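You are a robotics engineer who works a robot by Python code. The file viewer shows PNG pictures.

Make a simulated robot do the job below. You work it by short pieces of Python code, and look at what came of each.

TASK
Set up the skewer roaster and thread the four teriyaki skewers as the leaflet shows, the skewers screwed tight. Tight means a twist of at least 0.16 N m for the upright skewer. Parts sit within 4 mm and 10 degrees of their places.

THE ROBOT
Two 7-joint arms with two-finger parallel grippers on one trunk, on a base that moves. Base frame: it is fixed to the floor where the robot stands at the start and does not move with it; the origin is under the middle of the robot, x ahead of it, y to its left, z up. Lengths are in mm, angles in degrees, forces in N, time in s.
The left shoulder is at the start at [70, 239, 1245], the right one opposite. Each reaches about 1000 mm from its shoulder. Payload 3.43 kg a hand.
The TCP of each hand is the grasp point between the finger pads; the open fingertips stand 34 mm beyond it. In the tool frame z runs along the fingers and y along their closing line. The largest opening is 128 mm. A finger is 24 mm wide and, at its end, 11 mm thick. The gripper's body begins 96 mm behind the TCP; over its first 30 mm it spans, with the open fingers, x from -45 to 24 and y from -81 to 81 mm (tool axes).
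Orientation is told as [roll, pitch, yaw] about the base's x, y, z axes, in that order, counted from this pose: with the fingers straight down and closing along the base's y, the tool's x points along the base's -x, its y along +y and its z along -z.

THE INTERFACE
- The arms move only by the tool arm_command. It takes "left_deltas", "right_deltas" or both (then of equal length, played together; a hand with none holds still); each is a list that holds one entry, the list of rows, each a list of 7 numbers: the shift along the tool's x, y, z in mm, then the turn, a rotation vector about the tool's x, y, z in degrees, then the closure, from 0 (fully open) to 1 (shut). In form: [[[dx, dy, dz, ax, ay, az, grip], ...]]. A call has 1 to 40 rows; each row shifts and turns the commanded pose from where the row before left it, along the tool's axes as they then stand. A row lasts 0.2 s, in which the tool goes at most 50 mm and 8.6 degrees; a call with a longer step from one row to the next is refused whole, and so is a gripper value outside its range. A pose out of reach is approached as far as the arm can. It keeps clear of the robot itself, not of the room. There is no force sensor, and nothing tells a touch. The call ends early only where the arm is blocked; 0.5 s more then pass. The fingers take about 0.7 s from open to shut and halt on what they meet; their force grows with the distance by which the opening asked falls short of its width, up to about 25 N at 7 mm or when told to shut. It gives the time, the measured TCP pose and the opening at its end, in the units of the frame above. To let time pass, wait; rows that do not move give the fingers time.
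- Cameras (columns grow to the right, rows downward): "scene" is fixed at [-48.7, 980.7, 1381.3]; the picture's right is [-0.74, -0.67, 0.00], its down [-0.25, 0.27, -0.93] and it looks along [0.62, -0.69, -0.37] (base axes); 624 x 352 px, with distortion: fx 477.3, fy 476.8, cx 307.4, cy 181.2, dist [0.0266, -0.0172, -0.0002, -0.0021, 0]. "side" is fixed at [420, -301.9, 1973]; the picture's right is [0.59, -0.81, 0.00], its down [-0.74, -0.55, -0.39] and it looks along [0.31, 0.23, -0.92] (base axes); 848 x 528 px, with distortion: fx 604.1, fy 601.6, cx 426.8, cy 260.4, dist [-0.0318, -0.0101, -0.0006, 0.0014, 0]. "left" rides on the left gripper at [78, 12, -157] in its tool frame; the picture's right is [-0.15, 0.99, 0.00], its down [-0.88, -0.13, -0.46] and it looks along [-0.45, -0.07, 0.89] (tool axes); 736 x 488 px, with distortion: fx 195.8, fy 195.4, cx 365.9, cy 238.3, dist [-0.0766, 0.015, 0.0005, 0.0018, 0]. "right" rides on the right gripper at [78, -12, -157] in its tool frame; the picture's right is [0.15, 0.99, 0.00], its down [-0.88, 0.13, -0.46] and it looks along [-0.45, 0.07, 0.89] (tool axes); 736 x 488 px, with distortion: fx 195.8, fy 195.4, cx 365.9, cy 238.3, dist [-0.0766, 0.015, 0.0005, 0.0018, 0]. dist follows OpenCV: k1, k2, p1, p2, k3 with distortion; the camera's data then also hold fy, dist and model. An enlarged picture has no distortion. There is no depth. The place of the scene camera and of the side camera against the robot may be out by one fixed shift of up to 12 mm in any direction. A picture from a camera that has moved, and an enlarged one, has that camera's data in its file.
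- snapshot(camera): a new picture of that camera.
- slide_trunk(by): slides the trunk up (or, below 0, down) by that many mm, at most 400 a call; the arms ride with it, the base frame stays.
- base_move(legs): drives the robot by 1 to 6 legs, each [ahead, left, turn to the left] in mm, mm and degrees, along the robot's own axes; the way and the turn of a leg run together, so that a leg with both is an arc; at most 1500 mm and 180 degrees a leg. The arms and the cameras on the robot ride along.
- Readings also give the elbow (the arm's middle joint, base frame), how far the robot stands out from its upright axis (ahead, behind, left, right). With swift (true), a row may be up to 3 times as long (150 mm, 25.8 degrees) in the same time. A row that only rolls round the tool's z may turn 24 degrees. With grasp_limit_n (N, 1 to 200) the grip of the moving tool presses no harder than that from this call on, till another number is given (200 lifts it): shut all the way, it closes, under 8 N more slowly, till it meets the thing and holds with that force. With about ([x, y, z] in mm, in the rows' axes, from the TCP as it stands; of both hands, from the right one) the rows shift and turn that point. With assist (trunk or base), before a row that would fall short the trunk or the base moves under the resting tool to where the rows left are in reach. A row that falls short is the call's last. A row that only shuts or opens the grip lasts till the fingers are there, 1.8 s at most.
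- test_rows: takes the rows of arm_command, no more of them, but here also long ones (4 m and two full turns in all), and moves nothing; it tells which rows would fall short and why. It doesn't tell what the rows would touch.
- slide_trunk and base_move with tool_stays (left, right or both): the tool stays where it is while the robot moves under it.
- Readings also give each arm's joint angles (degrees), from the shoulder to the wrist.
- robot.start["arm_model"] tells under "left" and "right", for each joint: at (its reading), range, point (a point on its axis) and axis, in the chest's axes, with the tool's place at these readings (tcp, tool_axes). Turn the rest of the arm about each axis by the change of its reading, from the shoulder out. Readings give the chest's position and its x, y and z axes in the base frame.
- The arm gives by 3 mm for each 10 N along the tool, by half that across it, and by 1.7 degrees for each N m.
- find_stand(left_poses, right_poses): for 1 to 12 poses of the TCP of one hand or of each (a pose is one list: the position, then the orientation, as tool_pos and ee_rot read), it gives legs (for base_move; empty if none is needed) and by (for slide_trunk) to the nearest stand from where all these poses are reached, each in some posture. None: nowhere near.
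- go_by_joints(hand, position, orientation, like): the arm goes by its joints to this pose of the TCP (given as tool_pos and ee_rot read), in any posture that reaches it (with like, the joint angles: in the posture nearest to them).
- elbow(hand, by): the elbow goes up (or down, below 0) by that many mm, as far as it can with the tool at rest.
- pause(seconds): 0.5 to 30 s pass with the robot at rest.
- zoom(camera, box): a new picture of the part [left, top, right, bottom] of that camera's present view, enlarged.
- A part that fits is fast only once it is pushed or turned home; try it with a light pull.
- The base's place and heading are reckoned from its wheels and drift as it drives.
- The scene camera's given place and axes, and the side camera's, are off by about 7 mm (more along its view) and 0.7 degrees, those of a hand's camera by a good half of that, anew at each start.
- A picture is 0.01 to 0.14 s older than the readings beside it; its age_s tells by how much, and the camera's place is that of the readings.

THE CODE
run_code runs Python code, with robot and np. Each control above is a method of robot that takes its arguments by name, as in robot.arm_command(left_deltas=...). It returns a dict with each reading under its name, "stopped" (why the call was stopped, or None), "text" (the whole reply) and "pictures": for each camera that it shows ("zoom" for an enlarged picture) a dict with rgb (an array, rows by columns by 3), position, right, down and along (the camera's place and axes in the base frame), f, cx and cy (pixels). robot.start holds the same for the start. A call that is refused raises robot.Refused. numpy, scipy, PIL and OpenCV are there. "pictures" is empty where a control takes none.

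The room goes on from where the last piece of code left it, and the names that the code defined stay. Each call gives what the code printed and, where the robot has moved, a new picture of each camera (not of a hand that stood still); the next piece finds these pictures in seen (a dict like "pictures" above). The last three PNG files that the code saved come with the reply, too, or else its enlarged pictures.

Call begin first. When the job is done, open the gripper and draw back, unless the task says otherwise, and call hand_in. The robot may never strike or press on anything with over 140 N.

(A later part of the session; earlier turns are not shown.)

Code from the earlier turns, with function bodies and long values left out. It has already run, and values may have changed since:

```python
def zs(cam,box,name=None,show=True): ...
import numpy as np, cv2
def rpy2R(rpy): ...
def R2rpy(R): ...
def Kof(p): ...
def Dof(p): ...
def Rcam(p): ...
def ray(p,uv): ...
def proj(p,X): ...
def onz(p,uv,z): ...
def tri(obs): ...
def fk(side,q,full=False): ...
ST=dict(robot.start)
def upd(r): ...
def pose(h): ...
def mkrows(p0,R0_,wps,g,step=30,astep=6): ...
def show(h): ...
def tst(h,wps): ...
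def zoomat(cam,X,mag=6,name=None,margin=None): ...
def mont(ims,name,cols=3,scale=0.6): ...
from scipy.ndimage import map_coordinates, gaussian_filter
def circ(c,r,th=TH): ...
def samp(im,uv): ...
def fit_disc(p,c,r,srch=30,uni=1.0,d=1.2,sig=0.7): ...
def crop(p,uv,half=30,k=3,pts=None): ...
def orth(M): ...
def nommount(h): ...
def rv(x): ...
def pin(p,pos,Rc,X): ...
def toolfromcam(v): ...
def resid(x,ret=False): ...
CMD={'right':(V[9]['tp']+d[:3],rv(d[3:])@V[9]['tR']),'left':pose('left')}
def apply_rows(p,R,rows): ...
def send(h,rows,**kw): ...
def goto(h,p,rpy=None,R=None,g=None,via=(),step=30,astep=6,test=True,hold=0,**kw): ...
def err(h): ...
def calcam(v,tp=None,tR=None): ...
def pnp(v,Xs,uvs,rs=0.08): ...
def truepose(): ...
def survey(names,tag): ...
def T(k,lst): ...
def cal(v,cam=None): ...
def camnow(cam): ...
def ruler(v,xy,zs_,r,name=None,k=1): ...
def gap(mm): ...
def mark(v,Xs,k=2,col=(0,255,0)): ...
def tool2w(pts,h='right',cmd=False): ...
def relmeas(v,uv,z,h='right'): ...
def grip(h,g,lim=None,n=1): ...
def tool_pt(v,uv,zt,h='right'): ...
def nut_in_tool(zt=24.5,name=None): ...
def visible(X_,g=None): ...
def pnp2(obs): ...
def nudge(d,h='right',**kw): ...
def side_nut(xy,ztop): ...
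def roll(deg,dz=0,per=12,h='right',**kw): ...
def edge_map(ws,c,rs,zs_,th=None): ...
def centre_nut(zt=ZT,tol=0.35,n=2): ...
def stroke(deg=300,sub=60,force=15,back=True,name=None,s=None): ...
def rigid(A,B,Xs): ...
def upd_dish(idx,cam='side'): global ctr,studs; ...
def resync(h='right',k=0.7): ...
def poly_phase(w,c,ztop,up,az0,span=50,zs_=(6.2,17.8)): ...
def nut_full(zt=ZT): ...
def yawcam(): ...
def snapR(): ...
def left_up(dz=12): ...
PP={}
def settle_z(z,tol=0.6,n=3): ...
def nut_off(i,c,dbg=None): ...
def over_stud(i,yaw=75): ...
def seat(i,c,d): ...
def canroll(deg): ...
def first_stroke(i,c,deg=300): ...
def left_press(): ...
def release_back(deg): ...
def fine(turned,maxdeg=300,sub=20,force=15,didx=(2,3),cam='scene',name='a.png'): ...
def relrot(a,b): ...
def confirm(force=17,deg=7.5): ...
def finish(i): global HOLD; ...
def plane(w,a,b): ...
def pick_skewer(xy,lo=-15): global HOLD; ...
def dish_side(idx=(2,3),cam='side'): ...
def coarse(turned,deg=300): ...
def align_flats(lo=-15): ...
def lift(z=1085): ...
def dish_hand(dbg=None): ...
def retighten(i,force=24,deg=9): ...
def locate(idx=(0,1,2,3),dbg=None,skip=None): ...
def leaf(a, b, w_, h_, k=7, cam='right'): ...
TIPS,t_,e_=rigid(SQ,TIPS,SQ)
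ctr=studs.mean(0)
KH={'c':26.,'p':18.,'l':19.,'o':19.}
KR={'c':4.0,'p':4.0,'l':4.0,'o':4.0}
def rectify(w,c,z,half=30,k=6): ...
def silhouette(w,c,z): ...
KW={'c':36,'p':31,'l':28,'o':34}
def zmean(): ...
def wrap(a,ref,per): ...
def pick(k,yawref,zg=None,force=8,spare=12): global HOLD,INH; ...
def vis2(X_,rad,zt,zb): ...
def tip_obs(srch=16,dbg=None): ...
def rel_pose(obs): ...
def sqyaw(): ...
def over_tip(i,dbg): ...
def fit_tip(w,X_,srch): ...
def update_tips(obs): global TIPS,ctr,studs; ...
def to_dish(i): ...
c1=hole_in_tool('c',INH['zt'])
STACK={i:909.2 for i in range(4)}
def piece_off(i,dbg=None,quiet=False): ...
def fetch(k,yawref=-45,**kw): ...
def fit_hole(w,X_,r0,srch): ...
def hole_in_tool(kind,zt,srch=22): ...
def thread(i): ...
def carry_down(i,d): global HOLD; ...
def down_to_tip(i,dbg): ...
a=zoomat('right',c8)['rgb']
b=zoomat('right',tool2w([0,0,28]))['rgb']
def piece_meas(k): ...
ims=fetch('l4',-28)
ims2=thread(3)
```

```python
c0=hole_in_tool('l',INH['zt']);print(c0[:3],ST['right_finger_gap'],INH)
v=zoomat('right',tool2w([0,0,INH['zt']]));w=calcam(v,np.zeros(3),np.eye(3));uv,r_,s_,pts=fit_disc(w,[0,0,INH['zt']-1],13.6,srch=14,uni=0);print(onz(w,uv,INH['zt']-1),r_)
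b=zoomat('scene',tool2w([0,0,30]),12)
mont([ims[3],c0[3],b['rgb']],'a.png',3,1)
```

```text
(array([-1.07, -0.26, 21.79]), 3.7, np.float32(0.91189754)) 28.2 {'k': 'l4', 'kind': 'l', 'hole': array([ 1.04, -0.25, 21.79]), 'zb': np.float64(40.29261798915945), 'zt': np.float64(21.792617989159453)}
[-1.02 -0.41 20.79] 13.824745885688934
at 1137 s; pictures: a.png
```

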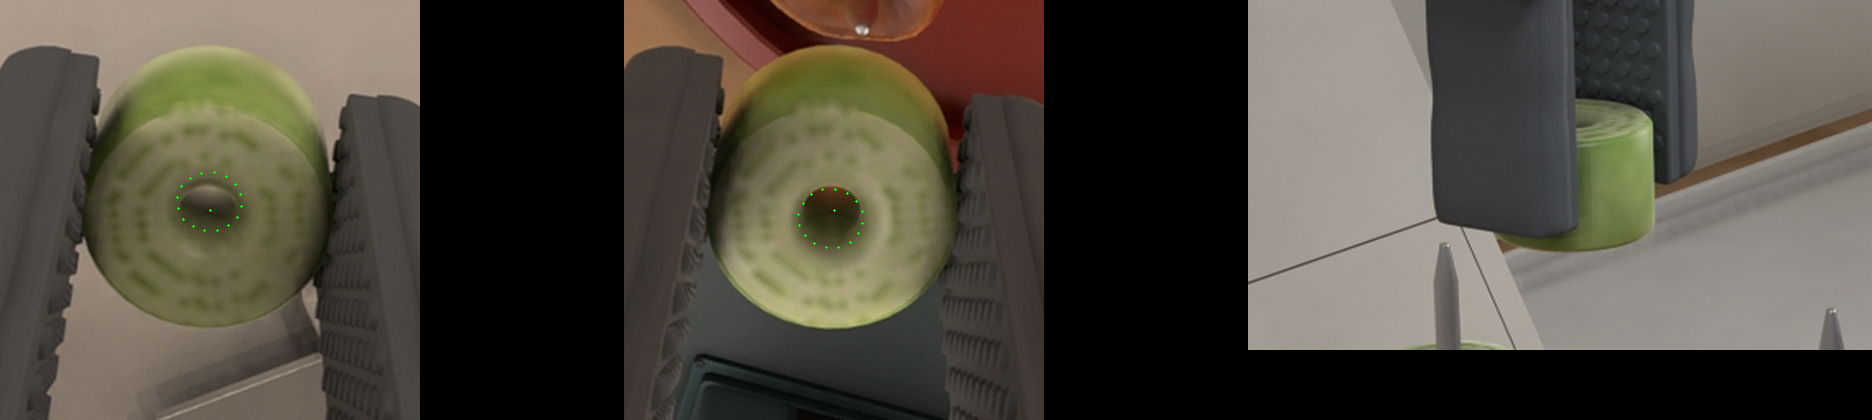

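```python
INH['hole']=np.array([-0.9,-0.3,INH['zt']]);i=3;dbg=[]
d=down_to_tip(i,dbg);assert np.hypot(*d[:2])<1.5
c0=hole_in_tool('l',INH['zt'])
nudge([-d[0]*.4,-d[1]*.4,-d[2]-7],step=3.5);d=piece_off(i);c1=hole_in_tool('l',INH['zt']);print(c0[0],c1[0])
assert d[2]<-4.5 and np.linalg.norm(c1[0]-c0[0])<1.8
z=STACK[i];im=carry_down(i,d)
v=zoomat('scene',[*ctr[:2],960],4.2,'a.png')
vPs=zoomat('scene',[995,-446,905],12);vPd=zoomat('side',[995,-446,900],5.5);mont([vPs['rgb'],vPd['rgb']],'c.png',2,1)
```

```text
tips [0, 2] shift [ 2.99 -0.65] turn 1.27 res 1.1
Traceback (most recent call last):
  File "code93", line 3, in <module>
    d=down_to_tip(i,dbg);assert np.hypot(*d[:2])<1.5
  File "code78", line 3, in down_to_tip
    zb=INH['zb'];update_tips(tip_obs(srch=28,dbg=dbg));T=TIPS[i];yaw=wrap(sqyaw(),YW[i],90);R=rpy2R((0,0,yaw));c=INH['hole']
                 ~~~~~~~~~~~^^^^^^^^^^^^^^^^^^^^^^^^^^
  File "code70", line 20, in update_tips
    else: raise RuntimeError('tips do not fit')
          ^^^^^^^^^^^^^^^^^^^^^^^^^^^^^^^^^^^^^
RuntimeError: tips do not fit
at 1137 s; pictures: 2446_zoom.png, 2447_zoom.png, 2448_zoom.png
```

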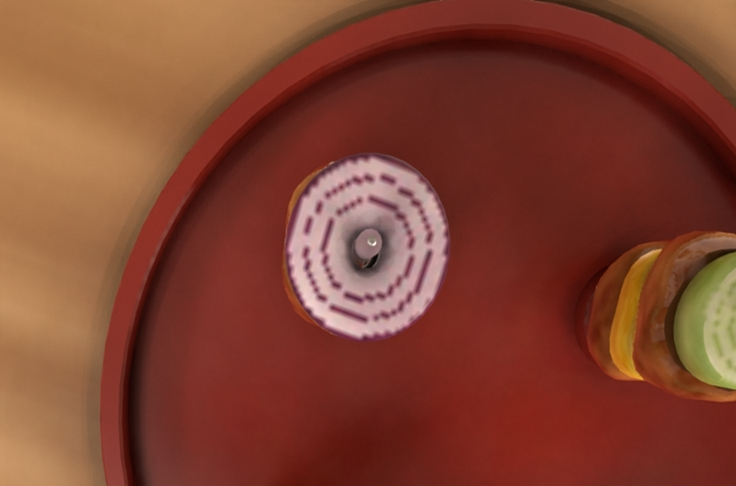

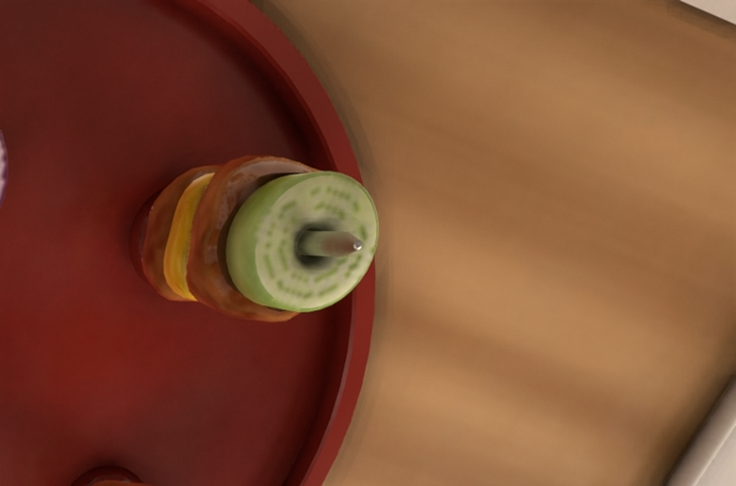

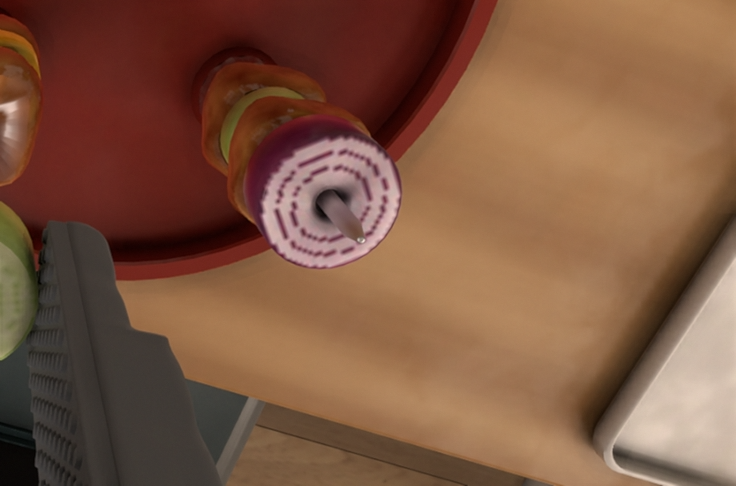

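```python
def fit_tip(w,X_,srch):
    im=w['rgb'].astype(np.float32);uc=proj(w,X_);e=proj(w,circ(X_,0.9))-uc;r=np.linalg.norm(e,axis=1).mean()
    sat=(im.max(-1)-im.min(-1))/(im.max(-1)+10);feat=im.min(-1)-260*sat
    b=gaussian_filter(feat,r*0.5)[...,None];g=np.arange(-srch,srch+.1);G=np.stack(np.meshgrid(g,g),-1).reshape(-1,2);G=G[np.hypot(*G.T)<=srch]
    cen=samp(b,uc+G)[:,0];ring=samp(b,uc+G[:,None,:]+2.0*e[None,::5])[...,0]
    resp=(cen-np.percentile(ring,75,axis=1))*np.exp(-(G**2).sum(1)/(2*(1.2*srch)**2));j=resp.argmax();uv=uc+G[j];s_=resp[j]
    uv2,r_,s2,pts=fit_disc(w,onz(w,uv,X_[2]),0.88,srch=3,uni=0,d=1.0)
    if np.linalg.norm(uv2-uv)<r*0.7 and 0.65<r_<1.15: uv=(uv+2*uv2)/3
    return uv,r_,s_,uv+e
dbg=[];o=tip_obs(srch=18,dbg=dbg);mont(dbg,'a.png',4,1.5)
for v,uv,X_,i in o: print(i,onz(cal(v),uv,1026)-X_)
```

```text
0 [ 0.98 -1.07  0.  ]
1 [ 1.02 -0.73  0.  ]
2 [ 4.  -0.2  0. ]
at 1137 s; pictures: a.png
```

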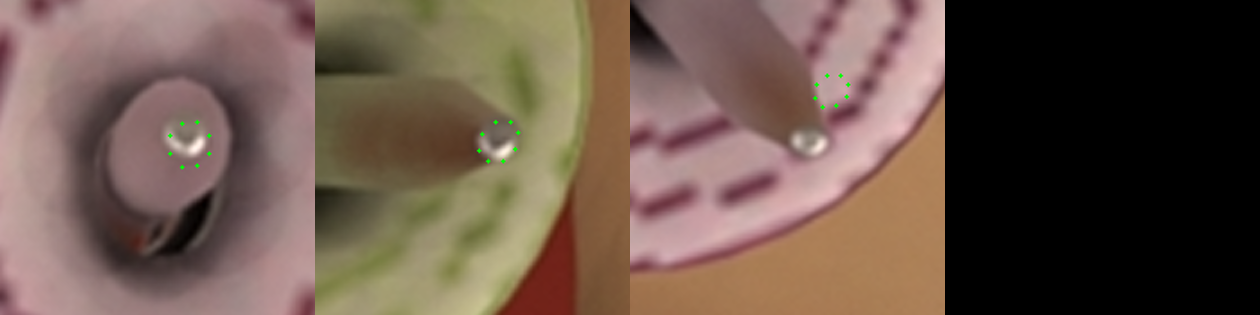

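```python
def fit_tip(w,X_,srch):
    srch=min(srch,18)
    im=w['rgb'].astype(np.float32);uc=proj(w,X_);e=proj(w,circ(X_,0.9))-uc;r=np.linalg.norm(e,axis=1).mean()
    f=im+10;feat=0.5*im.min(-1)-500*np.hypot(np.log(f[...,0]/f[...,1])-0.06,np.log(f[...,1]/f[...,2])-0.06).clip(0,0.3)
    b=gaussian_filter(feat,r*0.5)[...,None];g=np.arange(-srch,srch+.1);G=np.stack(np.meshgrid(g,g),-1).reshape(-1,2);G=G[np.hypot(*G.T)<=srch]
    cen=samp(b,uc+G)[:,0];ring=samp(b,uc+G[:,None,:]+2.0*e[None,::5])[...,0]
    resp=(cen-np.percentile(ring,75,axis=1))*np.exp(-(G**2).sum(1)/(2*(1.2*srch)**2));j=resp.argmax();uv=uc+G[j];s_=resp[j]
    uv2,r_,s2,pts=fit_disc(w,onz(w,uv,X_[2]),0.88,srch=3,uni=0,d=1.0)
    if np.linalg.norm(uv2-uv)<r*0.7 and 0.65<r_<1.15: uv=(uv+2*uv2)/3
    return uv,r_,s_,uv+e
i=3;dbg=[]
d=down_to_tip(i,dbg);mont(dbg,'b.png',6,1);assert np.hypot(*d[:2])<1.5
c0=hole_in_tool('l',INH['zt'])
nudge([-d[0]*.4,-d[1]*.4,-d[2]-7],step=3.5);d=piece_off(i);c1=hole_in_tool('l',INH['zt']);print(c0[0],c1[0])
assert d[2]<-4.5 and np.linalg.norm(c1[0]-c0[0])<1.8
z=STACK[i];im=carry_down(i,d)
v=zoomat('scene',[*ctr[:2],960],4.2,'a.png')
vPs=zoomat('scene',[995,-446,905],12);vPd=zoomat('side',[995,-446,900],5.5);mont([vPs['rgb'],vPd['rgb']],'c.png',2,1)
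```

```text
tips [0, 1, 2] shift [ 1.07 -0.62] turn -0.11 res 0.17
  bottom-tip [-1.92 -1.77  8.3 ] n 3 res 1.3 vs read [ 0.41 -0.24] cmd err [-1.03 -1.01  0.5 ]
  bottom-tip [-0.41 -1.2   8.  ] n 3 res 2.7 vs read [ 0.2  -0.87] cmd err [-0.86 -1.69  0.2 ]
  bottom-tip [ 0.21 -1.07  7.71] n 3 res 1.6 vs read [-0.4   0.05] cmd err [-0.53 -2.41 -0.09]
  bottom-tip [0.72 1.01 7.99] n 3 res 1.2 vs read [0.9  0.59] cmd err [ 0.12 -1.01  0.18]
  bottom-tip [ 0.14 -0.5  -5.8 ] n 3 res 0.6 vs read [-0.26 -0.87] cmd err [-0.15 -2.14  1.38]
[-1.04 -0.24 21.79] [-0.97 -0.25 21.79]
  path [[-0.2, -0.6, -36.4], [-0.4, -0.2, -40.1], [-0.4, -0.3, -43.8]]
at 1147 s; pictures: scene, right, side, b.png, a.png, c.png
```

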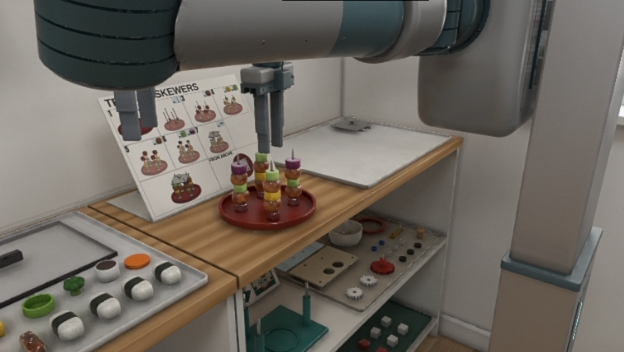

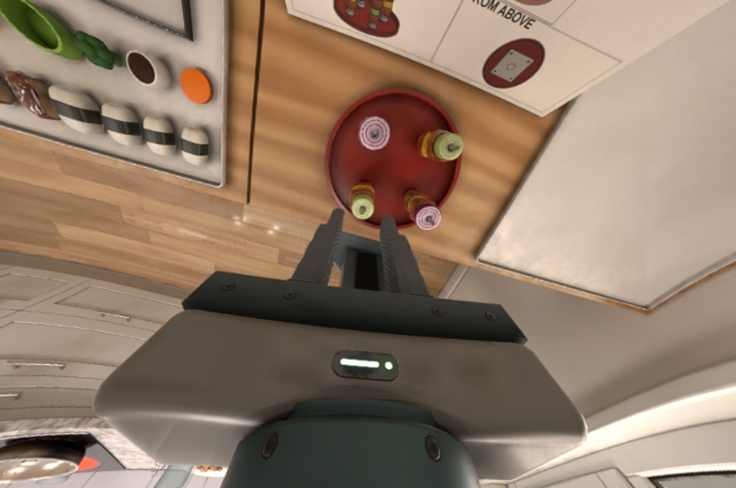

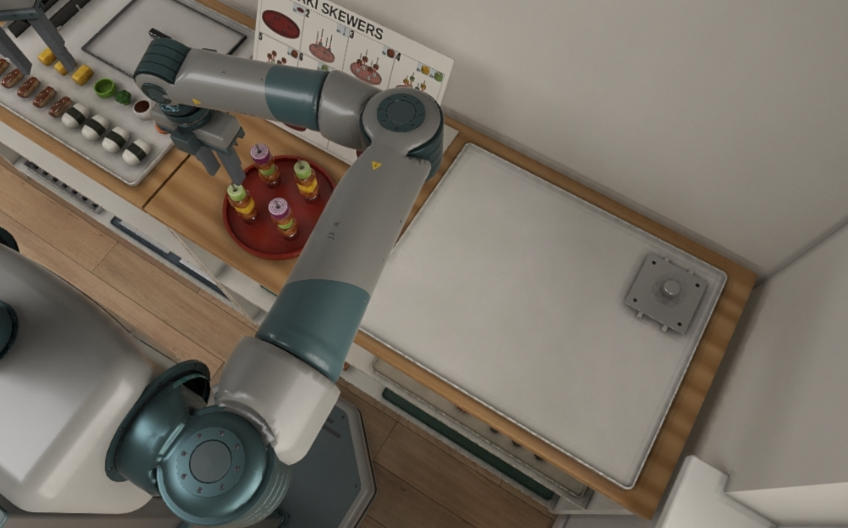

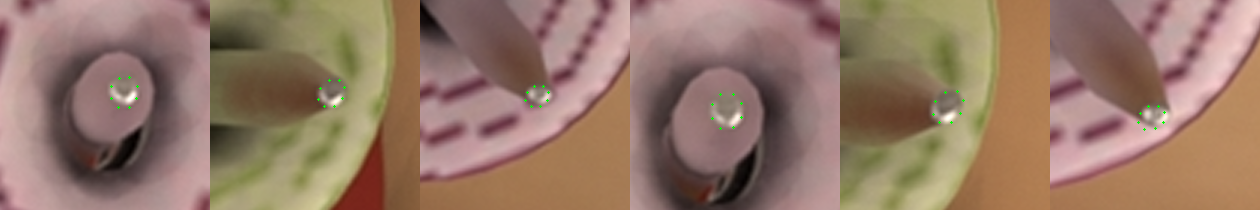

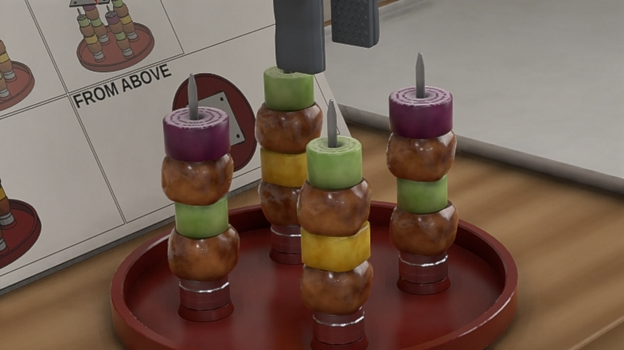

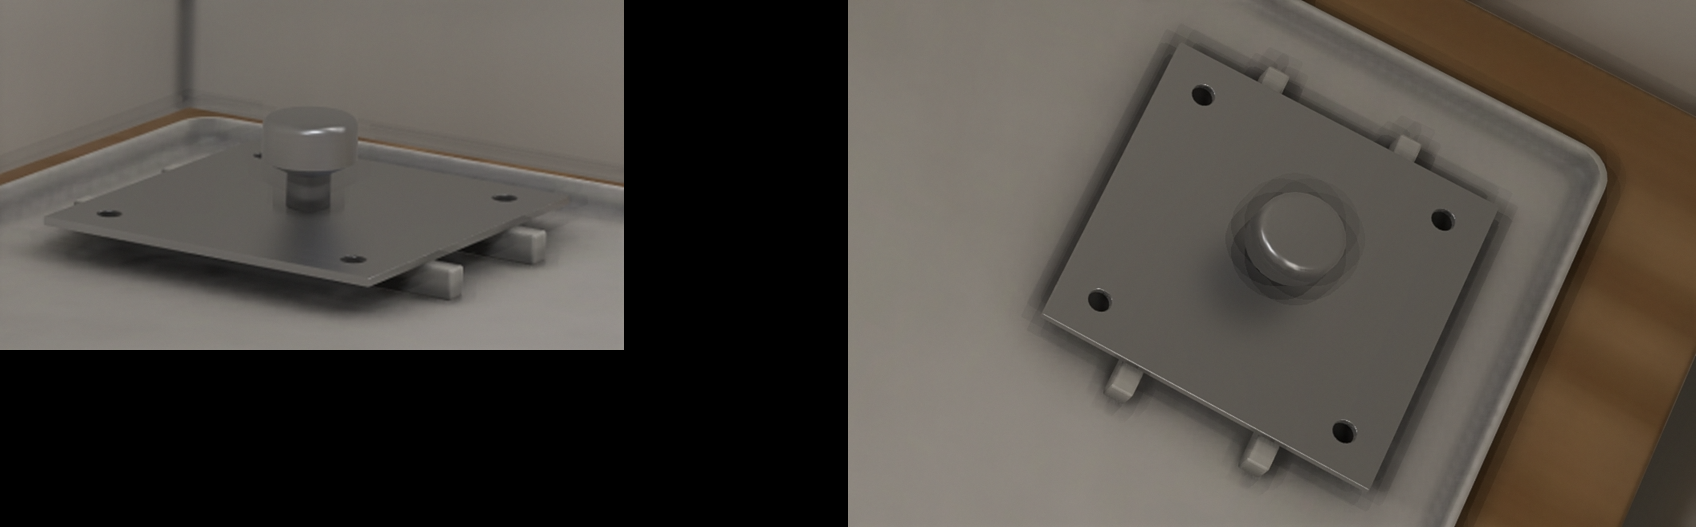

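```python
ws,wd=cal(vPs),cal(vPd)
for a,b in [((109,213),(355,95)),((353,259),(252,300)),((504,198),(497,432)),((310,120),(455,232))]: print(tri([(ws,a),(wd,b)]))
for z in(893,895,897):
    H=np.array([onz(wd,q,z) for q in [(355,95),(595,220),(497,432),(252,300)]]);print(z,H.mean(0),[round(np.linalg.norm(H[i]-H[i-1]),2) for i in range(4)])
d_=H[0]-H[3]+H[1]-H[2];print(np.degrees(np.arctan2(d_[1],d_[0])))
pc=H.mean(0)
v=zoomat('scene',[*pc[:2],910],20);ruler(v,pc[:2],[896,911,925],[7,15,14],'a.png',2)
print(tst('right',[((750,60,1085),(0,0,-120)),((850,-250,1050),(0,0,-85)),((pc[0],pc[1],1010),(0,0,-85)),((pc[0],pc[1],940),(0,0,-85))]))
```

```text
(array([1040.19, -399.54,  894.67]), [0.05, 0.05])
(array([ 950.32, -406.06,  894.92]), [0.09, 0.09])
(array([ 956.91, -496.06,  894.57]), [0.1, 0.1])
(array([ 998.73, -447.92,  922.18]), [0.01, 0.01])
893 [ 999.41 -448.    893.  ] [np.float64(90.09), np.float64(90.3), np.float64(90.14), np.float64(90.39)]
895 [ 998.33 -447.73  895.  ] [np.float64(89.92), np.float64(90.13), np.float64(89.97), np.float64(90.22)]
897 [ 997.24 -447.46  897.  ] [np.float64(89.75), np.float64(89.96), np.float64(89.8), np.float64(90.05)]
4.195016083375218
every row is in reach
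at 1147 s; pictures: scene, side, a.png
```

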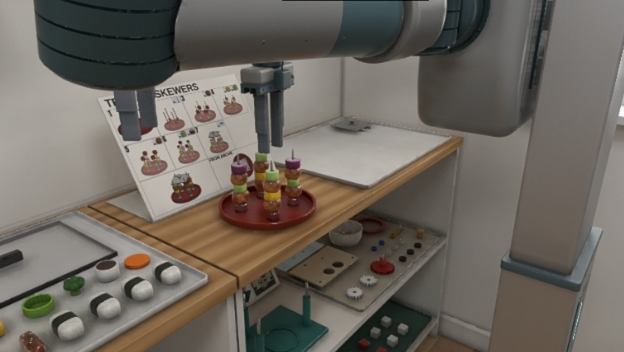

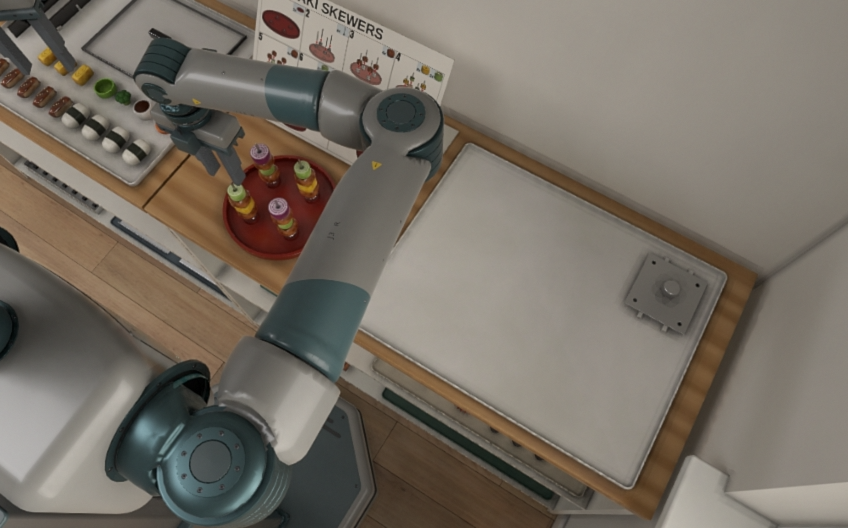

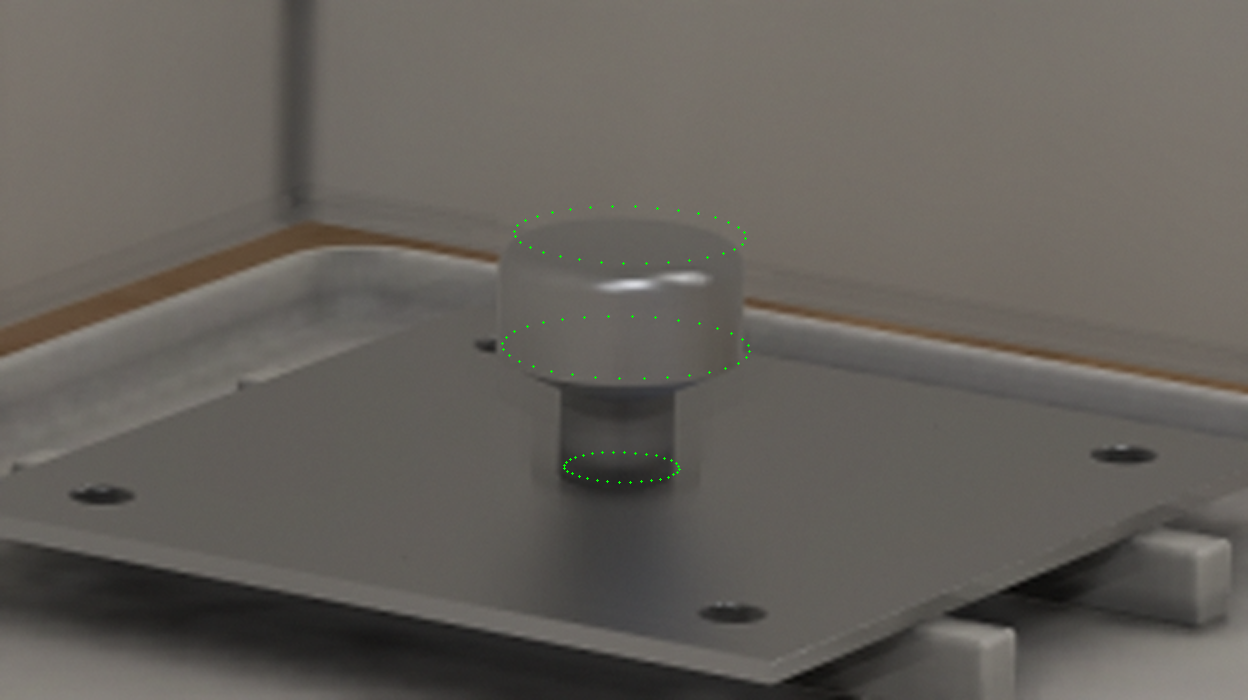

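```python
HOLD=False
goto('right',(ctr[0],ctr[1],1100),(0,0,-78),g=gap(110),astep=8);resync();dbg=[];o=tip_obs(srch=18,dbg=dbg);update_tips(o);TA=TIPS.copy()
goto('right',(ctr[0],ctr[1],1090),(0,0,12),astep=8);resync();o=tip_obs(srch=18,dbg=dbg);update_tips(o);TIPS=(TIPS+TA)/2;print(TIPS,sqyaw());mont(dbg,'b.png',8,0.8)
pc=np.array([998.6,-447.8,895.])
goto('right',(pc[0],pc[1],1000),(0,0,-85.8),via=[((750,60,1090),rpy2R((0,0,-40))),((850,-250,1050),rpy2R((0,0,-85)))],g=gap(52),step=25,astep=8);resync();show('right')
HS=np.array([[45,45,0],[45,-45,0],[-45,45,0],[-45,-45,0.]])
def plate_in_tool(zt,dbg=None,srch=16):
    A=[];B=[]
    for hq in HS:
        X_=hq+[0,0,zt];Xw=tool2w(X_)[0]
        if not vis2(Xw,0,0,0): continue
        v=zoomat('right',Xw);w=calcam(v,np.zeros(3),np.eye(3));uv,r_,s_,pts=fit_disc(w,X_,3.9,srch=srch,uni=0)
        if dbg is not None: dbg.append(crop(v,proj(w,X_),45,2.5,pts[::4]))
        if abs(r_-3.9)<0.5: A.append(hq);B.append(onz(w,uv,zt))
    A=np.array(A);B=np.array(B);new,t,e=rigid(A,B,np.zeros((1,3)))
    sc_=np.linalg.norm(B[:,:2]-B[:,:2].mean(0),axis=1).mean()/np.linalg.norm(A[:,:2]-A[:,:2].mean(0),axis=1).mean()
    print(' plate in tool',new[0,:2],'turn',round(t,2),'res',round(e,2),'n',len(A),'zt by scale',round((zt+160.4)/sc_-160.4,1),'assumed',round(zt,1));return new[0],t
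dbg=[];c,t=plate_in_tool(zmean()-895,dbg);mont(dbg,'a.png',4,1)
```

```text
dropped 2
 tips [0, 1, 2, 3] shift [-0.21 -0.06] turn 0.23 res 0.2
 tips [0, 1, 2, 3] shift [-0.9   0.15] turn -0.24 res 0.2
[[ 750.66  319.6  1026.  ]
 [ 770.1   231.66 1026.  ]
 [ 682.16  212.29 1026.  ]
 [ 662.79  300.21 1026.  ]] 12.430760372239119
right [1001.7, -445.4, 1000.0] [0.1, 0.1, -85.5] gap 52.3 q [80.4, 47.7, -89.1, 40.4, -89.3, 80.8, -97.5] elb [665.6, -395.3, 1289.0] chest [254.6, 109.2, 1341.3] t 1160.5
 plate in tool [-1.93 -3.16] turn 0.3 res 0.06 n 2 zt by scale 105.1 assumed 104.7
at 1160 s; pictures: scene, right, side, b.png, a.png
```

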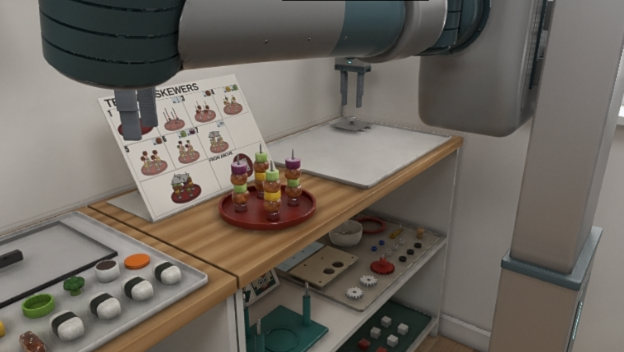

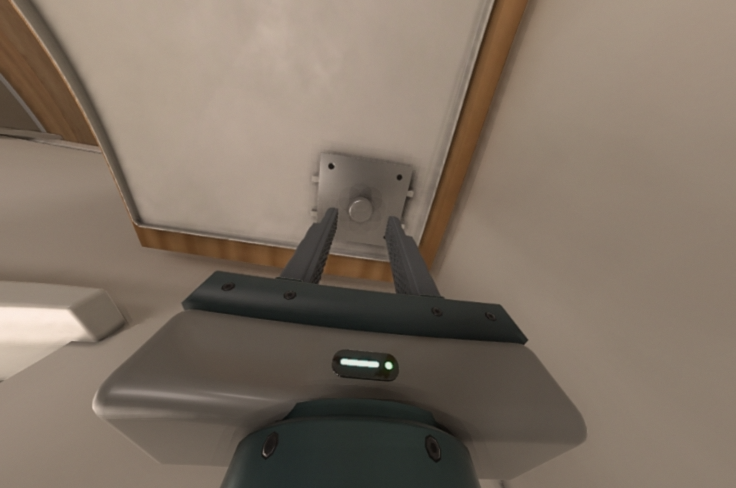

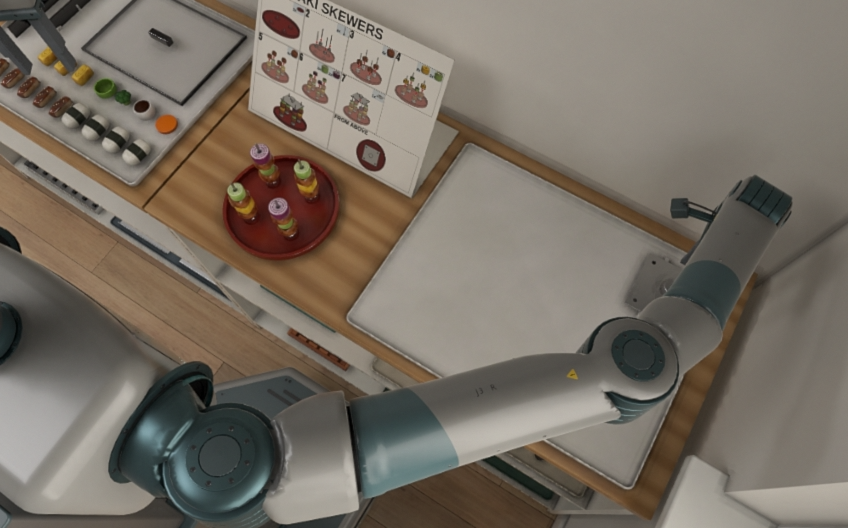

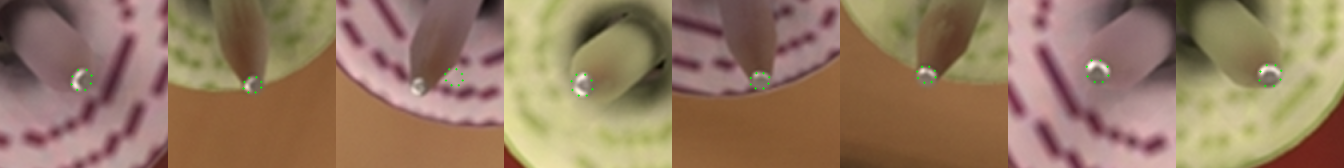

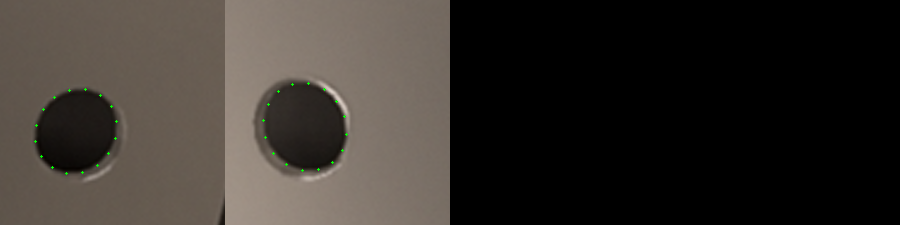

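```python
import inspect
print(show('right'))
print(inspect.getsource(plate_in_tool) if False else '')
c,t=plate_in_tool(1000-895,dbg=True) if False else (c,t)
print(c,t)
print(CMD['right'])
v=robot.snapshot(camera='right')
from PIL import Image
Image.fromarray(v['pictures']['right']['rgb']).save('r.png')
print(v['text'][:1500])
```

```text
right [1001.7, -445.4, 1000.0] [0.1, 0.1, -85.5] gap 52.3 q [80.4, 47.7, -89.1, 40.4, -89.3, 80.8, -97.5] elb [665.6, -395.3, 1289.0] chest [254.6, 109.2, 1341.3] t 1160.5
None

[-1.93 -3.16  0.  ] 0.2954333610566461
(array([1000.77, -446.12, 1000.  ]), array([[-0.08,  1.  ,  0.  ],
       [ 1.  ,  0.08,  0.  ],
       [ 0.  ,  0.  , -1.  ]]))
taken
at 1160 s; pictures: r.png
```

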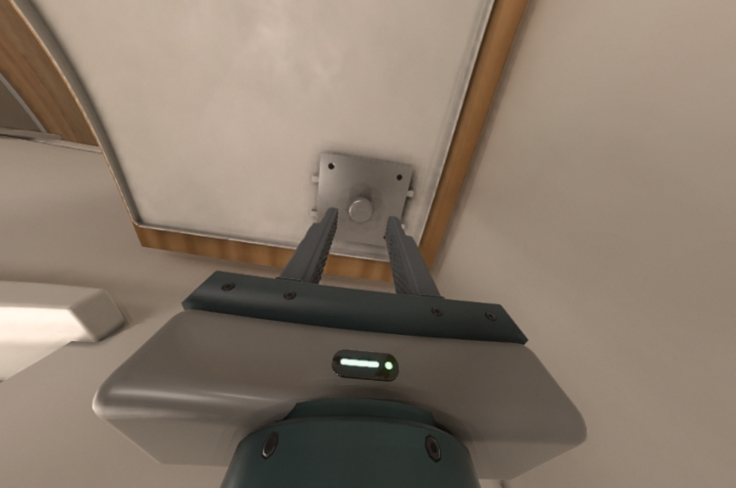

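```python
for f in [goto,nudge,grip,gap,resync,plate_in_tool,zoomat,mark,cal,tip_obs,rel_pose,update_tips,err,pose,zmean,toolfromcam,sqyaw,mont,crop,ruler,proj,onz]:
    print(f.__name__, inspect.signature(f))
R=CMD['right'][1]
d=R@np.array([c[0],c[1],0])
print(d)
nudge(np.array([d[0],d[1],-35]))
show('right')
c,t=plate_in_tool(pose('right')[0][2]-895,dbg=True)
print(c,t)
```

```text
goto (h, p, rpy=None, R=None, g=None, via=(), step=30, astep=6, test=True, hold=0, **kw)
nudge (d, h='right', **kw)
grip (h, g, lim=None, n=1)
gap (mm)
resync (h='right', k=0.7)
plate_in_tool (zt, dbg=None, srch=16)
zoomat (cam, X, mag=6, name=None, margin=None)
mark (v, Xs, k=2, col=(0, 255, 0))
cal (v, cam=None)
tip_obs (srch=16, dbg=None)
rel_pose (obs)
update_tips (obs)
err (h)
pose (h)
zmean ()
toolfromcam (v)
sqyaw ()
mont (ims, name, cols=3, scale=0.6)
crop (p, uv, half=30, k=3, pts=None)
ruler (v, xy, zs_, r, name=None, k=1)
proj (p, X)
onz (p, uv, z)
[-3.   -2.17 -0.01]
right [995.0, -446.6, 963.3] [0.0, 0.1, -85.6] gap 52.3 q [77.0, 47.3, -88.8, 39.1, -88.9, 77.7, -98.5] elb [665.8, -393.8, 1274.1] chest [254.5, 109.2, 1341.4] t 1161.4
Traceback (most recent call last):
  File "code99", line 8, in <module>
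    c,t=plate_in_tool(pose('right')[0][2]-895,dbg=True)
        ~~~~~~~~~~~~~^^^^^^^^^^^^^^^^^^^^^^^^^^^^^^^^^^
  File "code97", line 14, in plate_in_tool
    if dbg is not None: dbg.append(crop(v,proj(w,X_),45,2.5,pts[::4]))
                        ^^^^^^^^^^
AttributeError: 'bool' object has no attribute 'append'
at 1161 s; pictures: scene, right, side, 2524_zoom.png
```

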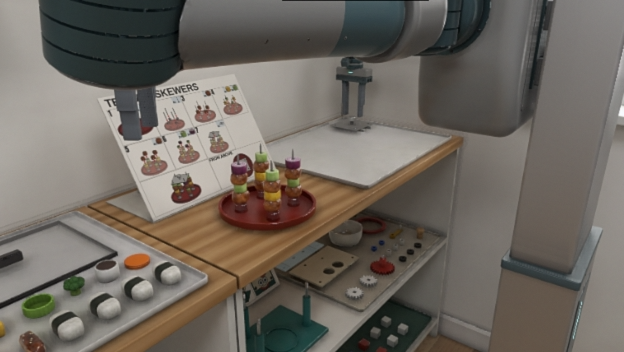

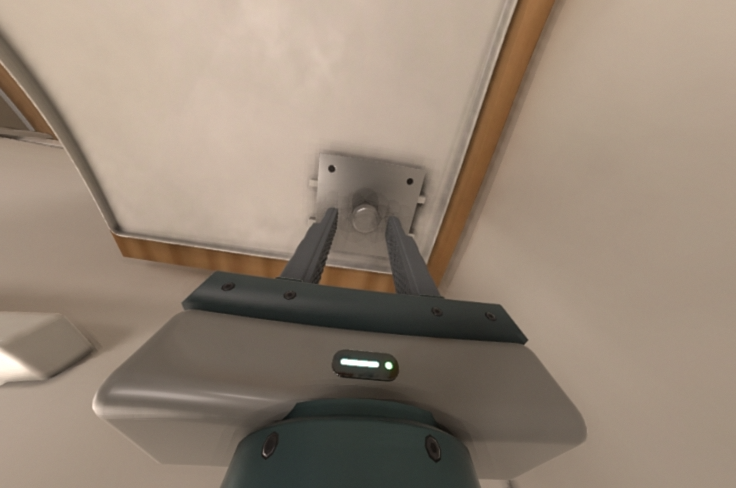

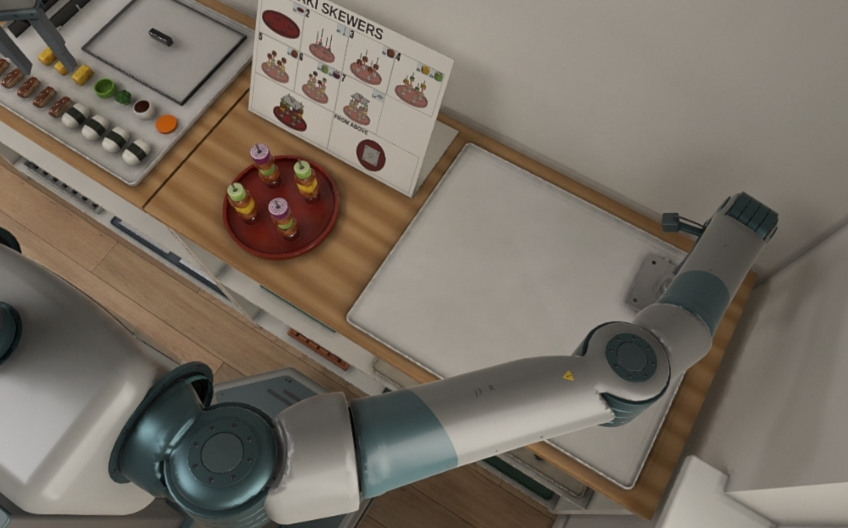

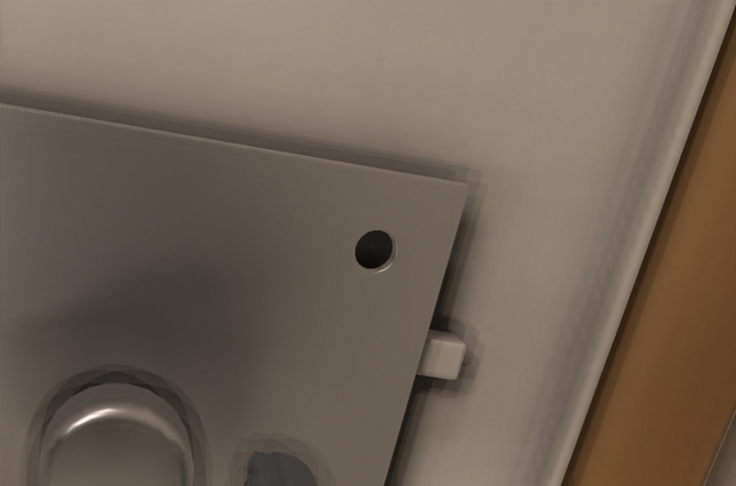

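```python
dbg=[]
c,t=plate_in_tool(pose('right')[0][2]-895,dbg=dbg)
print(c,t, err('right'))
mont(dbg,'m.png',cols=2,scale=1)
```

```text
plate in tool [0.64 2.87] turn 0.25 res 0.22 n 2 zt by scale 69.4 assumed 68.3
[0.64 2.87 0.  ] 0.2471983304919698 [-2.77  1.69 -1.7   0.02  0.07 -0.01]
at 1161 s; pictures: m.png
```

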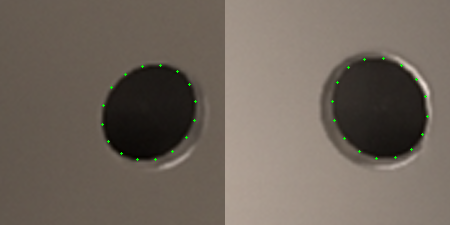

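```python
R=CMD['right'][1]
d=R@np.array([c[0],c[1],0])*0.8
nudge(np.array([d[0],d[1],-18]),step=10)
show('right')
dbg=[]
c,t=plate_in_tool(pose('right')[0][2]-895,dbg=dbg)
print(c,t, err('right'))
```

```text
right [999.2, -448.4, 945.7] [0.0, 0.1, -85.6] gap 52.3 q [75.5, 45.2, -88.5, 34.9, -88.5, 76.4, -100.7] elb [672.0, -381.2, 1259.6] chest [254.9, 109.3, 1341.3] t 1162.3
 plate in tool [ 0.43 -0.43] turn 0.21 res 0.04 n 2 zt by scale 50.9 assumed 50.7
[ 0.43 -0.43  0.  ] 0.20728605260910624 [-0.81 -0.8  -1.3   0.02  0.07 -0.01]
at 1162 s; pictures: scene, right, side, 2529_zoom.png, 2530_zoom.png
```

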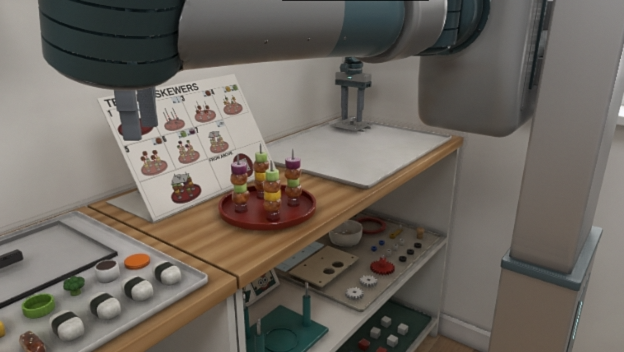

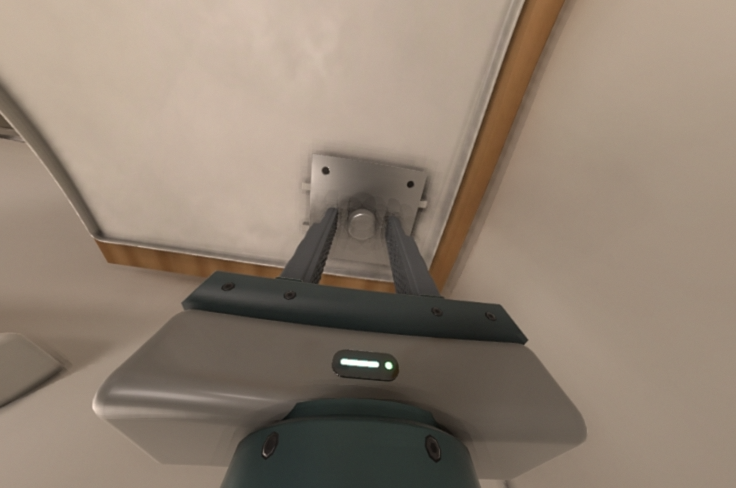

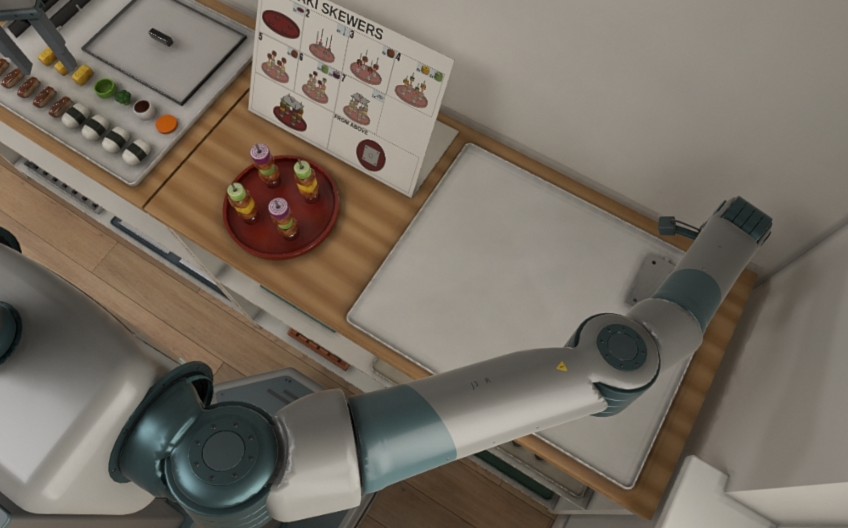

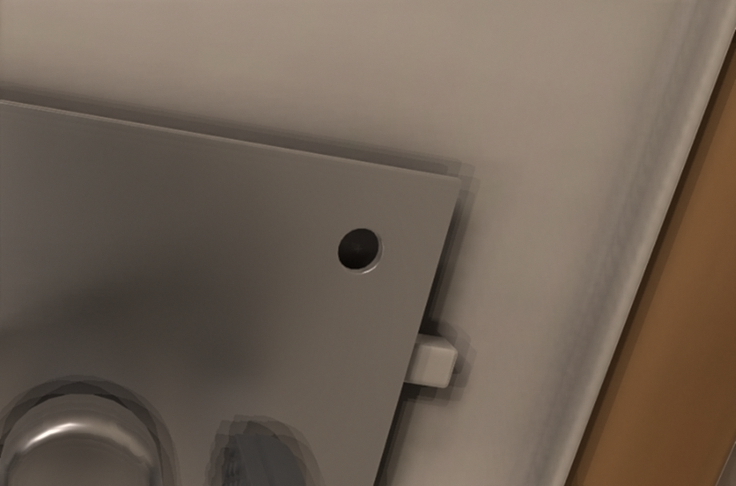

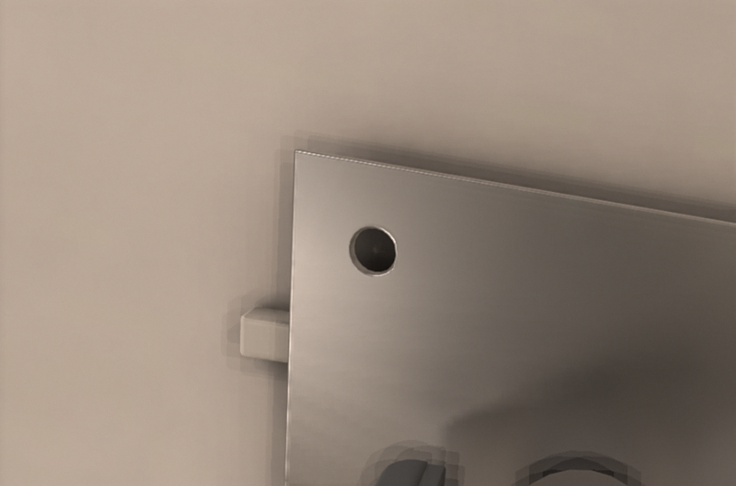

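```python
nudge(np.array([0,0,-10]),step=5)
show('right')
grip('right',1,25)
show('right')
dbg=[]
c,t=plate_in_tool(pose('right')[0][2]-895,dbg=dbg)
print(c,t, err('right'))
v=zoomat('scene',np.array([998.6,-447.8,905]),6,'s.png')
```

```text
right [999.5, -446.9, 935.3] [0.1, 0.1, -85.5] gap 52.3 q [74.6, 44.1, -88.3, 32.8, -88.2, 75.6, -101.8] elb [673.3, -374.6, 1254.9] chest [254.6, 109.3, 1341.3] t 1163.3
right [999.4, -446.7, 935.1] [0.0, 0.0, -85.5] gap 28.9 q [74.6, 44.2, -88.3, 33.0, -88.3, 75.6, -101.7] elb [673.3, -374.6, 1254.9] chest [254.7, 109.1, 1341.3] t 1164.1
 plate in tool [ 0.77 -0.24] turn 0.27 res 0.05 n 2 zt by scale 40.3 assumed 40.1
[ 0.77 -0.24  0.  ] 0.26846659282386304 [-0.61  0.9  -1.9  -0.08  0.06  0.09]
at 1164 s; pictures: scene, right, side, s.png
```

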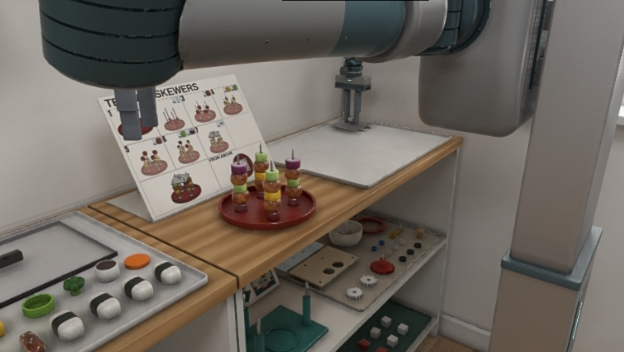

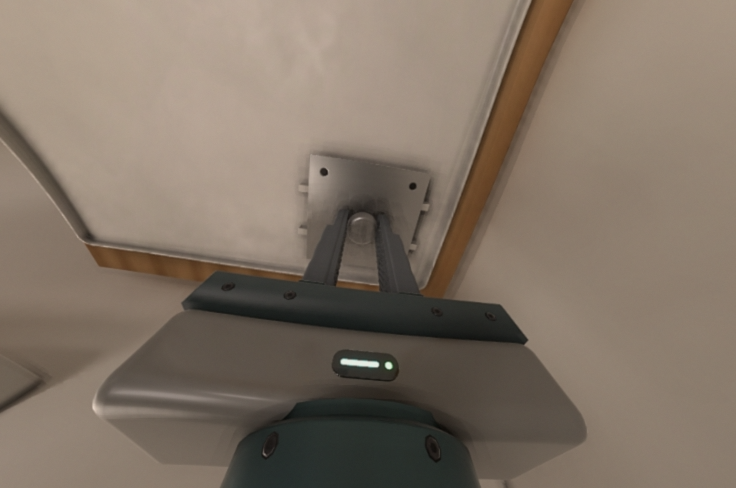

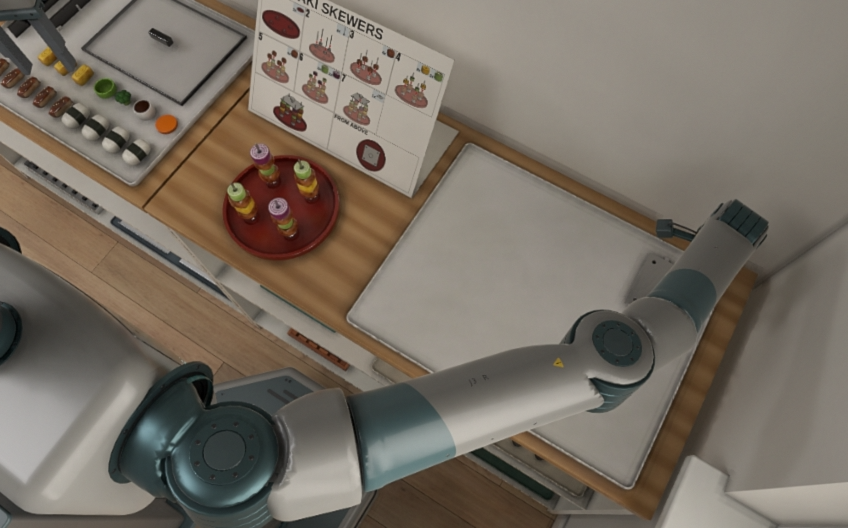

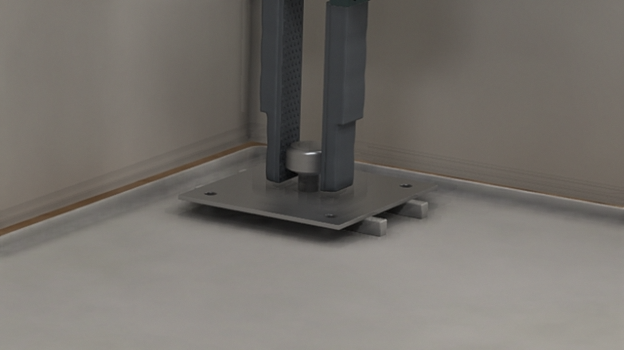

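```python
HOLD=True
nudge(np.array([0,0,20]),step=5)
nudge(np.array([0,0,45]),step=15)
show('right')
dbg=[]
c,t=plate_in_tool(40.2,dbg=dbg)
print(c,t, err('right'))
p=pose('right')[0]
v=zoomat('scene',p+np.array([0,0,-50]),6,'s.png')
```

```text
right [996.3, -449.8, 1002.3] [-0.1, 0.1, -85.6] gap 28.9 q [80.4, 48.7, -88.7, 41.6, -89.7, 81.2, -97.3] elb [660.2, -400.4, 1291.3] chest [253.6, 108.1, 1341.3] t 1167.1
 plate in tool [ 0.73 -0.24] turn 0.25 res 0.02 n 2 zt by scale 40.3 assumed 40.2
[ 0.73 -0.24  0.  ] 0.2483211591615012 [-3.71 -2.2   0.3   0.02  0.17 -0.01]
at 1167 s; pictures: scene, right, side, s.png
```

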